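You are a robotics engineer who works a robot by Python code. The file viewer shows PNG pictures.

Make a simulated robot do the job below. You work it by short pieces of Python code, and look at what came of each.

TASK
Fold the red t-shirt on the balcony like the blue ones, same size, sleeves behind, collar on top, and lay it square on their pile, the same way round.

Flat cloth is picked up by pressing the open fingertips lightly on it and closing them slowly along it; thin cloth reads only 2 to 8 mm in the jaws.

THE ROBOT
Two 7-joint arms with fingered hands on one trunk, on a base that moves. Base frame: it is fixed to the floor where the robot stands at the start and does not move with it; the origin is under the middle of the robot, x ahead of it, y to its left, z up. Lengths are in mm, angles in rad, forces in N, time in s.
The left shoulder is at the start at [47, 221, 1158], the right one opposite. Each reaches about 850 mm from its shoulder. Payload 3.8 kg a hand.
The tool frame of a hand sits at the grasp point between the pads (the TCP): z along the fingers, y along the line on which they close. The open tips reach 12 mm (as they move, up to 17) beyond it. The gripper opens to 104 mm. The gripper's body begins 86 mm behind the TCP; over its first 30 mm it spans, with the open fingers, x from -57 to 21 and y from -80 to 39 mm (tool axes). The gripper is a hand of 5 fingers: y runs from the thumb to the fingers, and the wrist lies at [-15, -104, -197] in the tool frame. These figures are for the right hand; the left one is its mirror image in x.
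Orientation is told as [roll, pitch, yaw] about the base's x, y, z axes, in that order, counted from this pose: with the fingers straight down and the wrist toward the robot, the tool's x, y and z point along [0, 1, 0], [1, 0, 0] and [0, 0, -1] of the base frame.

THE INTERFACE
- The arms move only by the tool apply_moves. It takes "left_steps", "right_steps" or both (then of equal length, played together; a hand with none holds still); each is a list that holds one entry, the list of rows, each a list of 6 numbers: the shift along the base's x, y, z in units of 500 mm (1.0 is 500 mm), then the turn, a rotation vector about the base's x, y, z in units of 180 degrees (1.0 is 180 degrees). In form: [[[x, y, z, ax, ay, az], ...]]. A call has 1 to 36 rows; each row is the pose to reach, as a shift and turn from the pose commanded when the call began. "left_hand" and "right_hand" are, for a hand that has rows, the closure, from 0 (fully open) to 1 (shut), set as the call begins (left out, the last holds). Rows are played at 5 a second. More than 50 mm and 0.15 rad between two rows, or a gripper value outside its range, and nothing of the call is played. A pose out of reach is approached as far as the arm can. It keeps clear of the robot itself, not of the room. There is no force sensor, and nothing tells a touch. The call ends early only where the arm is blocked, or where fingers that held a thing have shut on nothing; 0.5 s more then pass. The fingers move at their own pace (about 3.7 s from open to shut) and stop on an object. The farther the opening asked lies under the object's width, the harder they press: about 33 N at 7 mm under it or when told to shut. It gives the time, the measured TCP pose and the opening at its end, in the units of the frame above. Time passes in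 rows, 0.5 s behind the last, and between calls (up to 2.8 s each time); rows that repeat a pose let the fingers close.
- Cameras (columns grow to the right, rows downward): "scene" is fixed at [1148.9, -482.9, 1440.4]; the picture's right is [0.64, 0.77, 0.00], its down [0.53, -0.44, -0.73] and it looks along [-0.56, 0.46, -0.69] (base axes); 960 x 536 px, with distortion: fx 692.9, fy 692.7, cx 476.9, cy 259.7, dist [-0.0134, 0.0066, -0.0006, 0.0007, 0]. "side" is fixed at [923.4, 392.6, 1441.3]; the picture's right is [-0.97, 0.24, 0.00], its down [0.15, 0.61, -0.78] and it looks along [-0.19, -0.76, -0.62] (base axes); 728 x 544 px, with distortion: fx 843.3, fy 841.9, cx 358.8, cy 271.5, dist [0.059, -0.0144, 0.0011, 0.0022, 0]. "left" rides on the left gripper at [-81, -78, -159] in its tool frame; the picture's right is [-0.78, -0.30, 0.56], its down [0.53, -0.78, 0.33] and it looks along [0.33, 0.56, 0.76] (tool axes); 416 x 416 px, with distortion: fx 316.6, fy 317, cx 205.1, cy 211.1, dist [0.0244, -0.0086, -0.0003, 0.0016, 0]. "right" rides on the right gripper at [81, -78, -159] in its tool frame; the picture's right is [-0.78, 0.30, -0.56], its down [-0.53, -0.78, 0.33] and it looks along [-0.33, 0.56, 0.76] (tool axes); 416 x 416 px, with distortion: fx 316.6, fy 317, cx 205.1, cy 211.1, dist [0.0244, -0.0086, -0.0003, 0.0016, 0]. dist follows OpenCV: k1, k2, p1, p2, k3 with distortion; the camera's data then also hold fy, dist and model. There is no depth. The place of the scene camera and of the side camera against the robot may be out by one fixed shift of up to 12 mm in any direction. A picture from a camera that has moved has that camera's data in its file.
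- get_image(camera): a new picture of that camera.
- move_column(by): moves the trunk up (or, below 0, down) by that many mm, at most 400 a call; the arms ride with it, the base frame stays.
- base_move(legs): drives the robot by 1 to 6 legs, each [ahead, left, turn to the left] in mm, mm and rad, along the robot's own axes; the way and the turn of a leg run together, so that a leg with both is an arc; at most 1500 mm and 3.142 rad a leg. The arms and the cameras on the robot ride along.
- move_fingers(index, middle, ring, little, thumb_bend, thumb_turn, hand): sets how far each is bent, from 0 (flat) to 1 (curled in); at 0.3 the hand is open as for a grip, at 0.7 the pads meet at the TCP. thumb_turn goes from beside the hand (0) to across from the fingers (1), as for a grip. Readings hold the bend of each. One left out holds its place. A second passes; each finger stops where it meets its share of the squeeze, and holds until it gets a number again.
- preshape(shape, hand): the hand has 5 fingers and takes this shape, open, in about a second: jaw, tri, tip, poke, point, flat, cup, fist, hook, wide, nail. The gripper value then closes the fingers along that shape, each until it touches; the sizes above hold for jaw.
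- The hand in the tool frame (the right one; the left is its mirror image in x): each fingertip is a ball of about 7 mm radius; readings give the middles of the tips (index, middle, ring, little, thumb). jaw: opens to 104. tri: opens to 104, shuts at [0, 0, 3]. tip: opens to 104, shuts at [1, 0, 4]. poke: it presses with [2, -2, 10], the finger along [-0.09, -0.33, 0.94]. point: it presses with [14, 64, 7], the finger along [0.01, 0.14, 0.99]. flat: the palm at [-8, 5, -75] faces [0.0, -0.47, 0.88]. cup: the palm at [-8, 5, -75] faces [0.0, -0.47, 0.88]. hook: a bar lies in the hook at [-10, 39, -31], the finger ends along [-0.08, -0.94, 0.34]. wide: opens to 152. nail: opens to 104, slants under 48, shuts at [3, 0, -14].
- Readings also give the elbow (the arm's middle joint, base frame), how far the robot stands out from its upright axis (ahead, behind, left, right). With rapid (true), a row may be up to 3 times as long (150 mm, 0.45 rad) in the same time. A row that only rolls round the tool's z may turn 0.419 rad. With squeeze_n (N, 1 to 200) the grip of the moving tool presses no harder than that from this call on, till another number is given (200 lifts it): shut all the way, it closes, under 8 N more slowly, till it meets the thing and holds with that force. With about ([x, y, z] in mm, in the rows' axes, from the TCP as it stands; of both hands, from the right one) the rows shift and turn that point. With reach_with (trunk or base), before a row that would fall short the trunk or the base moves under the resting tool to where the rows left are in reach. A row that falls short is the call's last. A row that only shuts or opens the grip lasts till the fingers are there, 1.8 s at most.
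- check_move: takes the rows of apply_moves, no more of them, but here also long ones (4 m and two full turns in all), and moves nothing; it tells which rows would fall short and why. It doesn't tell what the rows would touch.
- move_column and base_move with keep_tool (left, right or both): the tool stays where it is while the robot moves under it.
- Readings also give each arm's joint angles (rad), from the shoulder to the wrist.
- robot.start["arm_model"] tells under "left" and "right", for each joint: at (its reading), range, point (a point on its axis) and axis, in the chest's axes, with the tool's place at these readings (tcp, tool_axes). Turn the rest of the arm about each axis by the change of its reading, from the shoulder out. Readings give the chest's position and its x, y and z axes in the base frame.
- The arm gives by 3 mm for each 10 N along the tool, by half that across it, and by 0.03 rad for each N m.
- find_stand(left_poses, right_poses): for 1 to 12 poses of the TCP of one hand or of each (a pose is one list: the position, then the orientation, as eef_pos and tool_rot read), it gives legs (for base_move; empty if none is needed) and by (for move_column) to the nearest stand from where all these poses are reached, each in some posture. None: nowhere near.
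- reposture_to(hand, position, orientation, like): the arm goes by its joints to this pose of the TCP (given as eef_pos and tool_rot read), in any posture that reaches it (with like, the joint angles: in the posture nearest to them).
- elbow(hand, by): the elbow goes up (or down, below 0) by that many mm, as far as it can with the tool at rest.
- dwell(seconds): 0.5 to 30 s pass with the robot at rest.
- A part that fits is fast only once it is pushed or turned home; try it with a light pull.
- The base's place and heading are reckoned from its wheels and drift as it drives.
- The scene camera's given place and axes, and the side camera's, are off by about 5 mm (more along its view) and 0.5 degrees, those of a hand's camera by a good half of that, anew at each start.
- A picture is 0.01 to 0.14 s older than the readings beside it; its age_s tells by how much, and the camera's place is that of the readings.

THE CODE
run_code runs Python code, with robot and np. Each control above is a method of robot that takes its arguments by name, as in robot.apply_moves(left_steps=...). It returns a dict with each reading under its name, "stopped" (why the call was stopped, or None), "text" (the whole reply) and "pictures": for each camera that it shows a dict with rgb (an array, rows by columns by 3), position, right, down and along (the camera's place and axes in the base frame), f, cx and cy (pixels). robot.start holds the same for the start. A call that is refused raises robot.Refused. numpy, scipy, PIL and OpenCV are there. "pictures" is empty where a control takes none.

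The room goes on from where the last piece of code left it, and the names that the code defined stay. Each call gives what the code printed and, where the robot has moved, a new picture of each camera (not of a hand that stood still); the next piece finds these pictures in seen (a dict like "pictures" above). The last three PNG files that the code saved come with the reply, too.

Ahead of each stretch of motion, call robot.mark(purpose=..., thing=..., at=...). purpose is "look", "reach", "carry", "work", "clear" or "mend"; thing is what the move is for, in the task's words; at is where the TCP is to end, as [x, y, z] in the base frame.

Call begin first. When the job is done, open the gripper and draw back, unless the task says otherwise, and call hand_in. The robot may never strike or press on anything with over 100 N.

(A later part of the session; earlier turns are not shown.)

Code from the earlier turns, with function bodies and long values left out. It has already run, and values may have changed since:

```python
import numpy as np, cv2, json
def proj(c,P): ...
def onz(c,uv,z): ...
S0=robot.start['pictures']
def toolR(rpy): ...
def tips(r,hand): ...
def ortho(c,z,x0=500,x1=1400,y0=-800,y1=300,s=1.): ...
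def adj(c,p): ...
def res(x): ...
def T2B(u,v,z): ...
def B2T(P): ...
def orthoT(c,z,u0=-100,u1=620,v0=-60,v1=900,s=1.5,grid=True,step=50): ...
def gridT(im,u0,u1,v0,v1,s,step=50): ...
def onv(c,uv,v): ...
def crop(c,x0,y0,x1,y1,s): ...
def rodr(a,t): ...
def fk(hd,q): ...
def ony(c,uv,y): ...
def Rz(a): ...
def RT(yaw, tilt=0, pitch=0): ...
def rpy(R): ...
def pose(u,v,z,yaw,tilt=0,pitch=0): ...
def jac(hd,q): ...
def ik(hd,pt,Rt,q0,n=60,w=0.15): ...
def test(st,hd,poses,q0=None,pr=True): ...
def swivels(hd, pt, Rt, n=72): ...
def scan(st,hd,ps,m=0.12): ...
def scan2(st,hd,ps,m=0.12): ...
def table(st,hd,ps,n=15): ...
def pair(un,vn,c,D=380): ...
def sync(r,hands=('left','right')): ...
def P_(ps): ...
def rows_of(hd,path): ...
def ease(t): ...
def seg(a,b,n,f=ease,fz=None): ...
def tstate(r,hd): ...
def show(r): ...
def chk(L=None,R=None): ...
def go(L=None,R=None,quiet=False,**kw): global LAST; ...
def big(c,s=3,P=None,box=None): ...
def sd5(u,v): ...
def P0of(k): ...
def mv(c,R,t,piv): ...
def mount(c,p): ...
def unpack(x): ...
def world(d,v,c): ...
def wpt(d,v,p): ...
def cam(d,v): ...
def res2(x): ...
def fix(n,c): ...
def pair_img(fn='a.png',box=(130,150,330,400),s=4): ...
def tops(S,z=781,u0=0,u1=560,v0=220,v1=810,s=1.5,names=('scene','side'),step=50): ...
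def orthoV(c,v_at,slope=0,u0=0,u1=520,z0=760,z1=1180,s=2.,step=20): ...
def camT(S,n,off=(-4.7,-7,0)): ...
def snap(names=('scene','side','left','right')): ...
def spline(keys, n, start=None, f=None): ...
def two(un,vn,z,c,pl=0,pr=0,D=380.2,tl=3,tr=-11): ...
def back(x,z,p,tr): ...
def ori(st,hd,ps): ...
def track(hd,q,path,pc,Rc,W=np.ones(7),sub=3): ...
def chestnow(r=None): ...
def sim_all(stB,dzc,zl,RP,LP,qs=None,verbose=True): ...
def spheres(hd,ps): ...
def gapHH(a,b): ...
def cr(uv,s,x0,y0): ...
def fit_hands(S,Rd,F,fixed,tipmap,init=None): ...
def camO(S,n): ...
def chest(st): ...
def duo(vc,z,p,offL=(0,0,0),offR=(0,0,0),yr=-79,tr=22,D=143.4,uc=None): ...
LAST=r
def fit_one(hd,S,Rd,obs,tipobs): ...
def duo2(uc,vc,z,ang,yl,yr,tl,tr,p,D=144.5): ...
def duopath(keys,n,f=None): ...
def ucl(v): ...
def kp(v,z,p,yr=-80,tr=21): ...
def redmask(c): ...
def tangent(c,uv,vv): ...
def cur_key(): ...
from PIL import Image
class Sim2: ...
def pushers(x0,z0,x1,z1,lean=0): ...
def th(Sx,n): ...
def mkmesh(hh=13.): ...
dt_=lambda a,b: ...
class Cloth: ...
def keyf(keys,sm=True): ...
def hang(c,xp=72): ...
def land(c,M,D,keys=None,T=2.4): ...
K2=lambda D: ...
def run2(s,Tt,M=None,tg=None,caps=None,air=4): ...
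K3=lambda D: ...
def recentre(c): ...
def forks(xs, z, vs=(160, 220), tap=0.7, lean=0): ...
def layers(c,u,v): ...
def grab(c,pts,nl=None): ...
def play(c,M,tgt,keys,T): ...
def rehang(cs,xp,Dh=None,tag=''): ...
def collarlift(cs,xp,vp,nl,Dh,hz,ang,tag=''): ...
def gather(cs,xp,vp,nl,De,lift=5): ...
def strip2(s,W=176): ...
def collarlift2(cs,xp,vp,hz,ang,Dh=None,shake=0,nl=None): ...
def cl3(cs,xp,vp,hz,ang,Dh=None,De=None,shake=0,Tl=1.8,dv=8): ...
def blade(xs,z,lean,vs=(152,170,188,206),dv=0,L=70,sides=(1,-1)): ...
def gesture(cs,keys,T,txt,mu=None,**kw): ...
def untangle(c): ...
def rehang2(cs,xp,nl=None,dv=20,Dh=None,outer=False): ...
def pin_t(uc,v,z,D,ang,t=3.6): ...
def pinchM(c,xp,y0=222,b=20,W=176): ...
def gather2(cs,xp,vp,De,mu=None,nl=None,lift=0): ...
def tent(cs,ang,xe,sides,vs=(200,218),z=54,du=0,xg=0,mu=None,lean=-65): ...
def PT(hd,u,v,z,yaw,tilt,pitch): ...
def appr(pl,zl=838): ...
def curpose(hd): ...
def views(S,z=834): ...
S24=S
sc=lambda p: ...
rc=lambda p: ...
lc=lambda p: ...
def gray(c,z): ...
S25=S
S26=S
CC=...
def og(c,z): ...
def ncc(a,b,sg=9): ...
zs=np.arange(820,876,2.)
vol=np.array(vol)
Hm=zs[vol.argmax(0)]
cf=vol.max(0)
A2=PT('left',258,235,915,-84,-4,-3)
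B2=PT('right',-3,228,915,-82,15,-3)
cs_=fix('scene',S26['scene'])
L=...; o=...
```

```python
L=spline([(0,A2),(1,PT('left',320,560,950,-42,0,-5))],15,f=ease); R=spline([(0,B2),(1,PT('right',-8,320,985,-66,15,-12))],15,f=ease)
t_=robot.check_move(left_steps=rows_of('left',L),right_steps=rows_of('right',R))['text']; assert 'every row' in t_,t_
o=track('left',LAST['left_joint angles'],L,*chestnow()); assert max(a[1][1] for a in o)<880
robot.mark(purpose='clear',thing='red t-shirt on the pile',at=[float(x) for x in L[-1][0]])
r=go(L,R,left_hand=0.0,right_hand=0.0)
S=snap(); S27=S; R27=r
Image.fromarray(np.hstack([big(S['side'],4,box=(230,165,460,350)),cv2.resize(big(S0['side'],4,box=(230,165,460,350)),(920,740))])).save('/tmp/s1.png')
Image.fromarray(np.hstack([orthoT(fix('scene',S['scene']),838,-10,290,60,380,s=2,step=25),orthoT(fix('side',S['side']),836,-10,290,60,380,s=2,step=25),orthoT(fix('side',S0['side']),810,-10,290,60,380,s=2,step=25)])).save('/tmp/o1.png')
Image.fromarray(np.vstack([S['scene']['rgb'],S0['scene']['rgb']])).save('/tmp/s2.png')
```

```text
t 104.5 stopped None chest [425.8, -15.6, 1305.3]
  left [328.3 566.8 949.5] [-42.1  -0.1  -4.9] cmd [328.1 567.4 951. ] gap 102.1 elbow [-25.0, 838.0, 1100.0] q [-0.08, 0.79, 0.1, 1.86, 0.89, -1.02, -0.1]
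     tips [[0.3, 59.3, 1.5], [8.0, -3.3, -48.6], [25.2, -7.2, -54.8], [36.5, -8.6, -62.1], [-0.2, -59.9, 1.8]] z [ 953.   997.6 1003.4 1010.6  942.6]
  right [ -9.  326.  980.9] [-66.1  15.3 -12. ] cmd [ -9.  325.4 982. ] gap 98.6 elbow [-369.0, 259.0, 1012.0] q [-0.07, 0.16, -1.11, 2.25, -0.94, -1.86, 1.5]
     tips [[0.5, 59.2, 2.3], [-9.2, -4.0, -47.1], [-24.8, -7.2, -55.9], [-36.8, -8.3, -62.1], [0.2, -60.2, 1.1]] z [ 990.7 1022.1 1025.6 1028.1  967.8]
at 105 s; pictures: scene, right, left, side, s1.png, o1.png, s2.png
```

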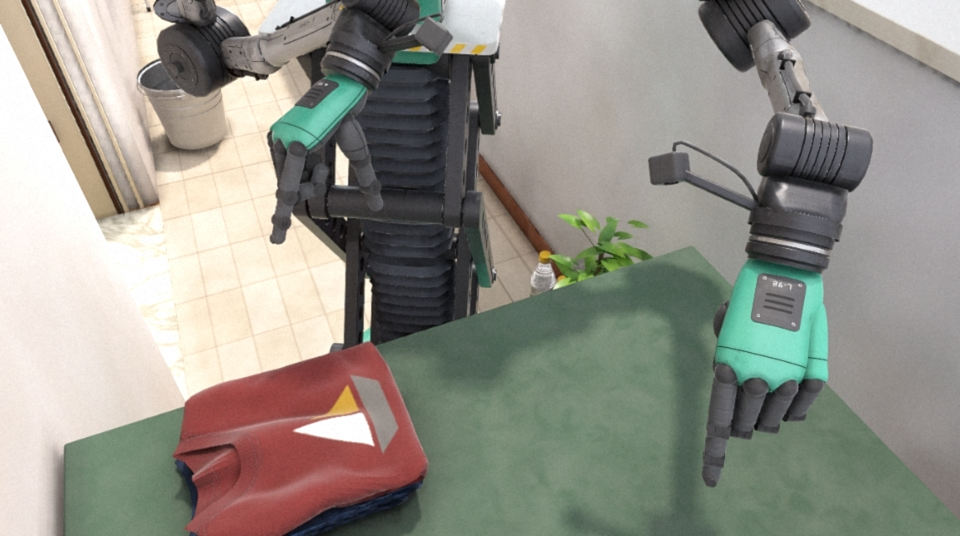

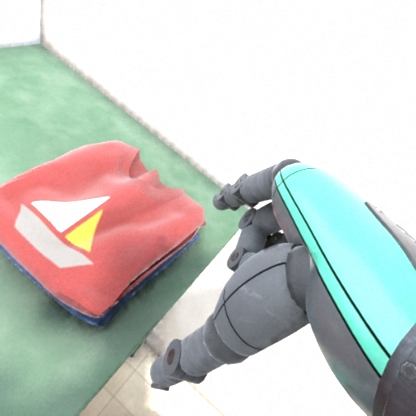

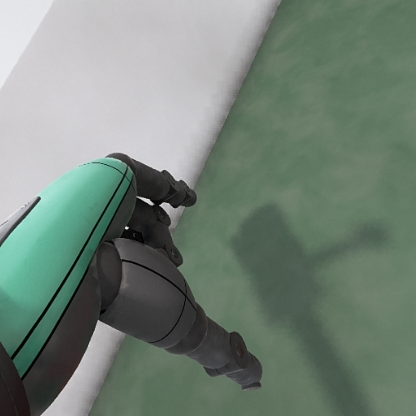

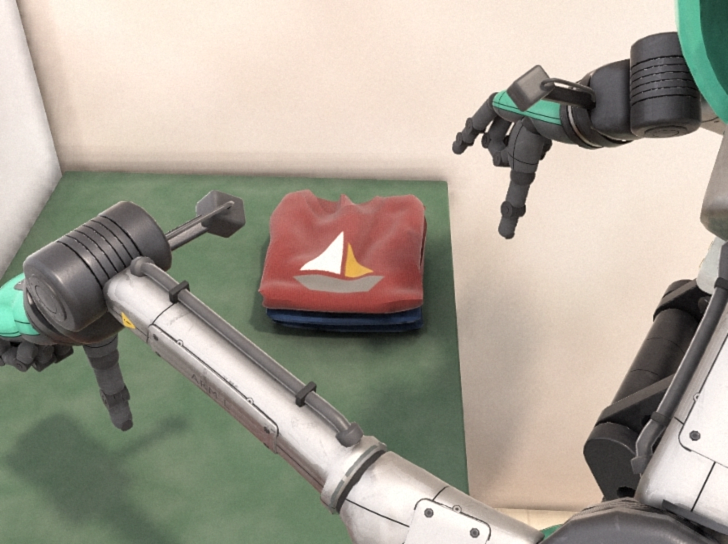

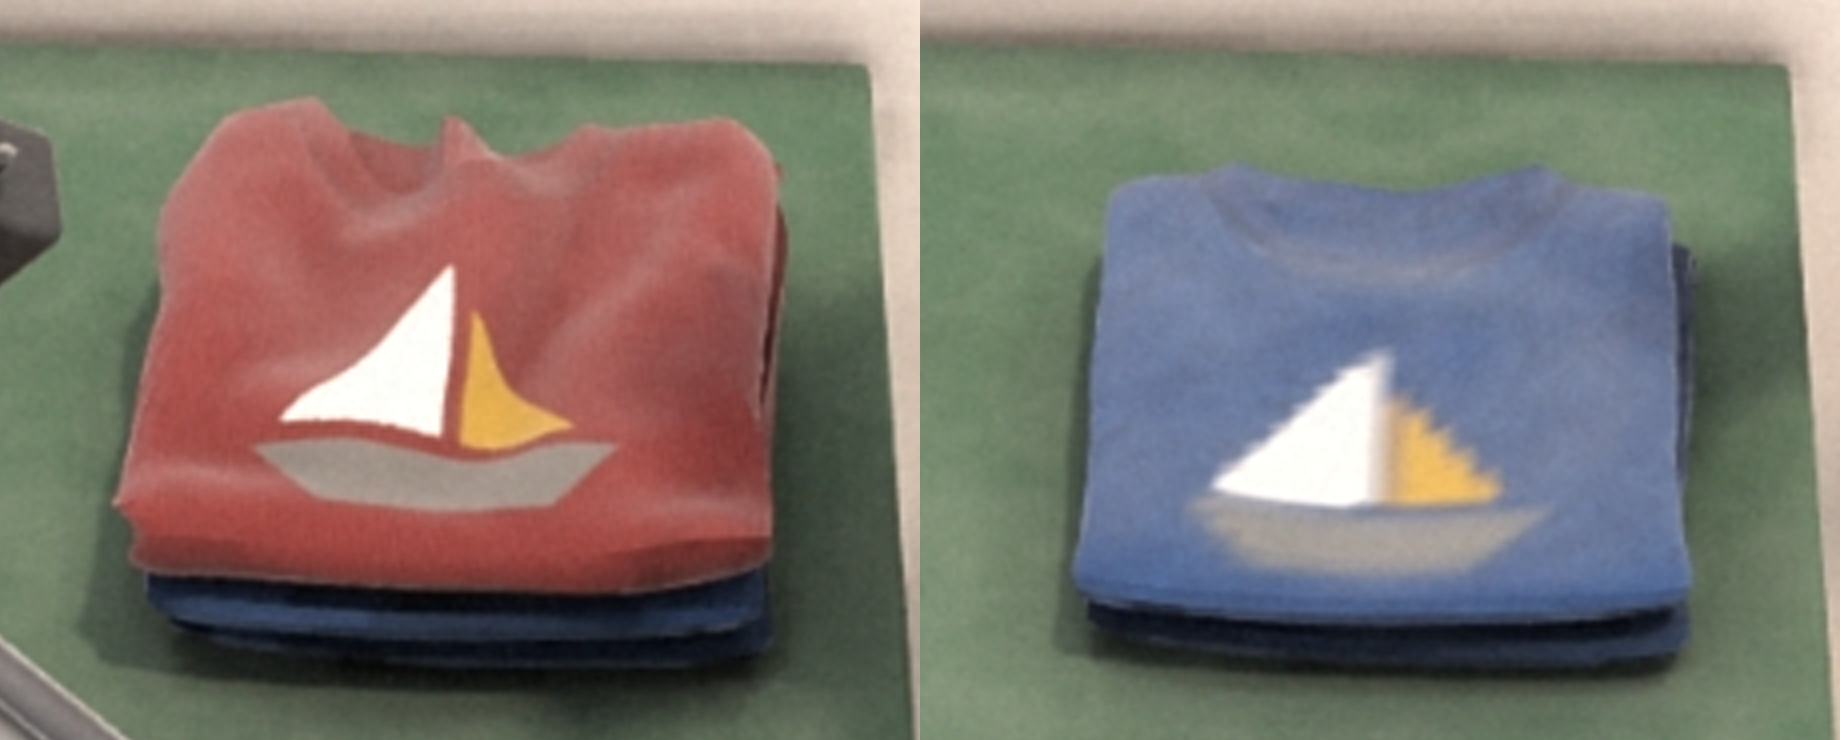

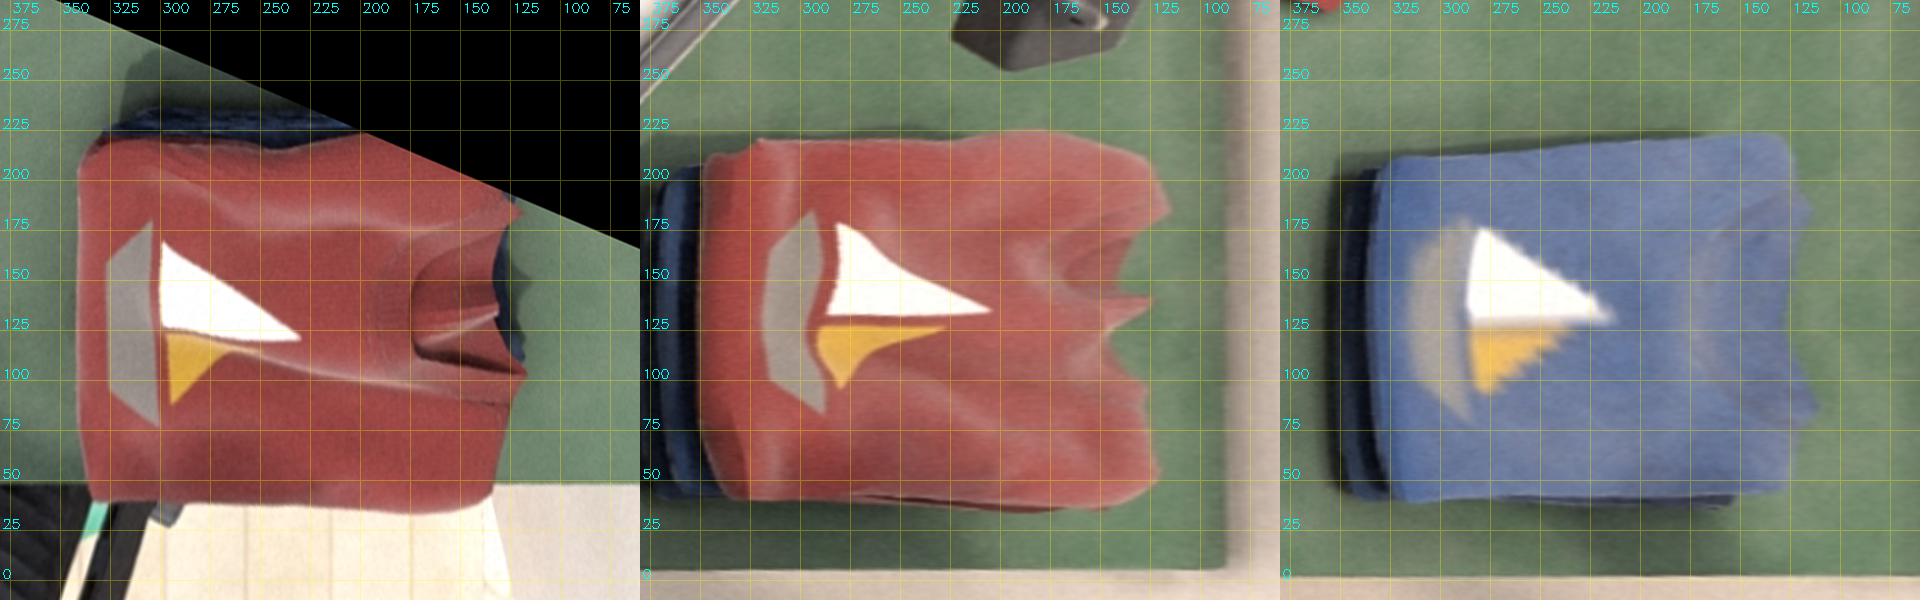

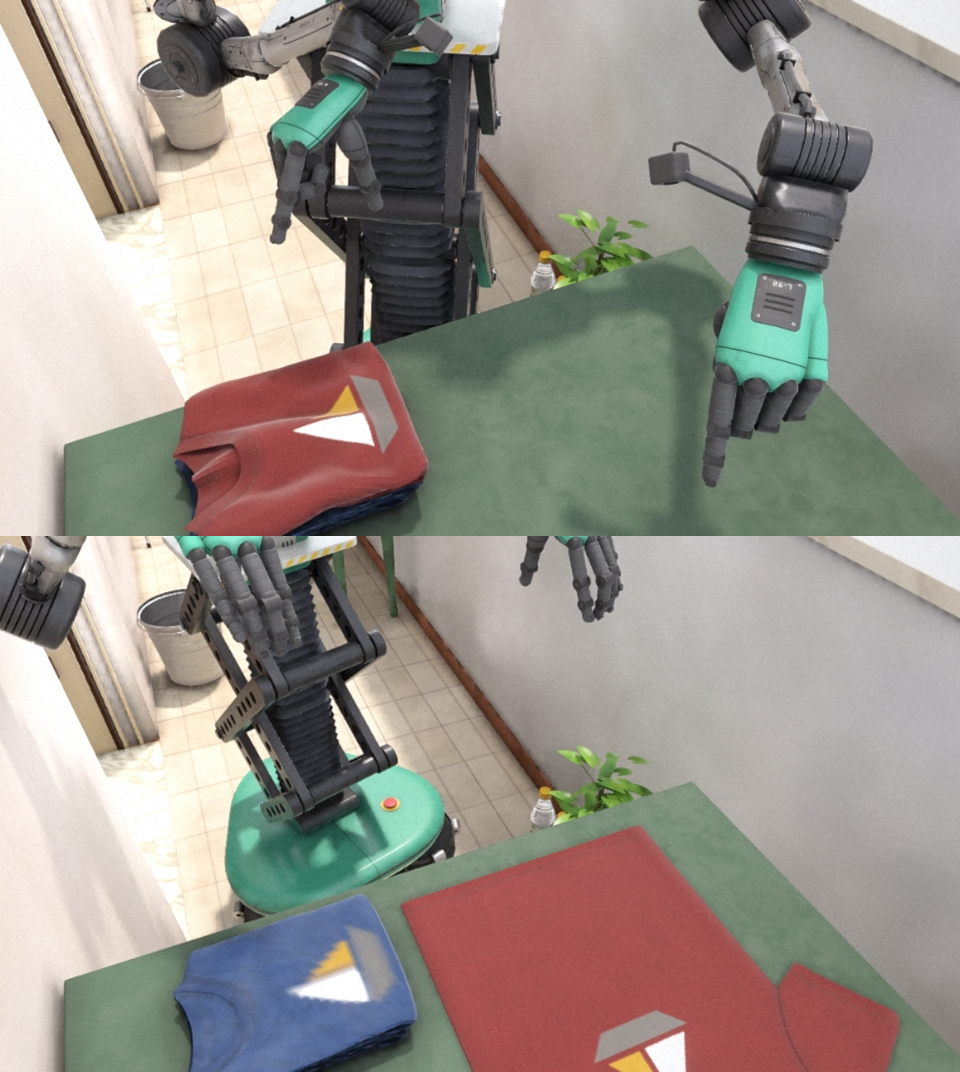

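Request:
hand_in()

```text
Handed in.
```

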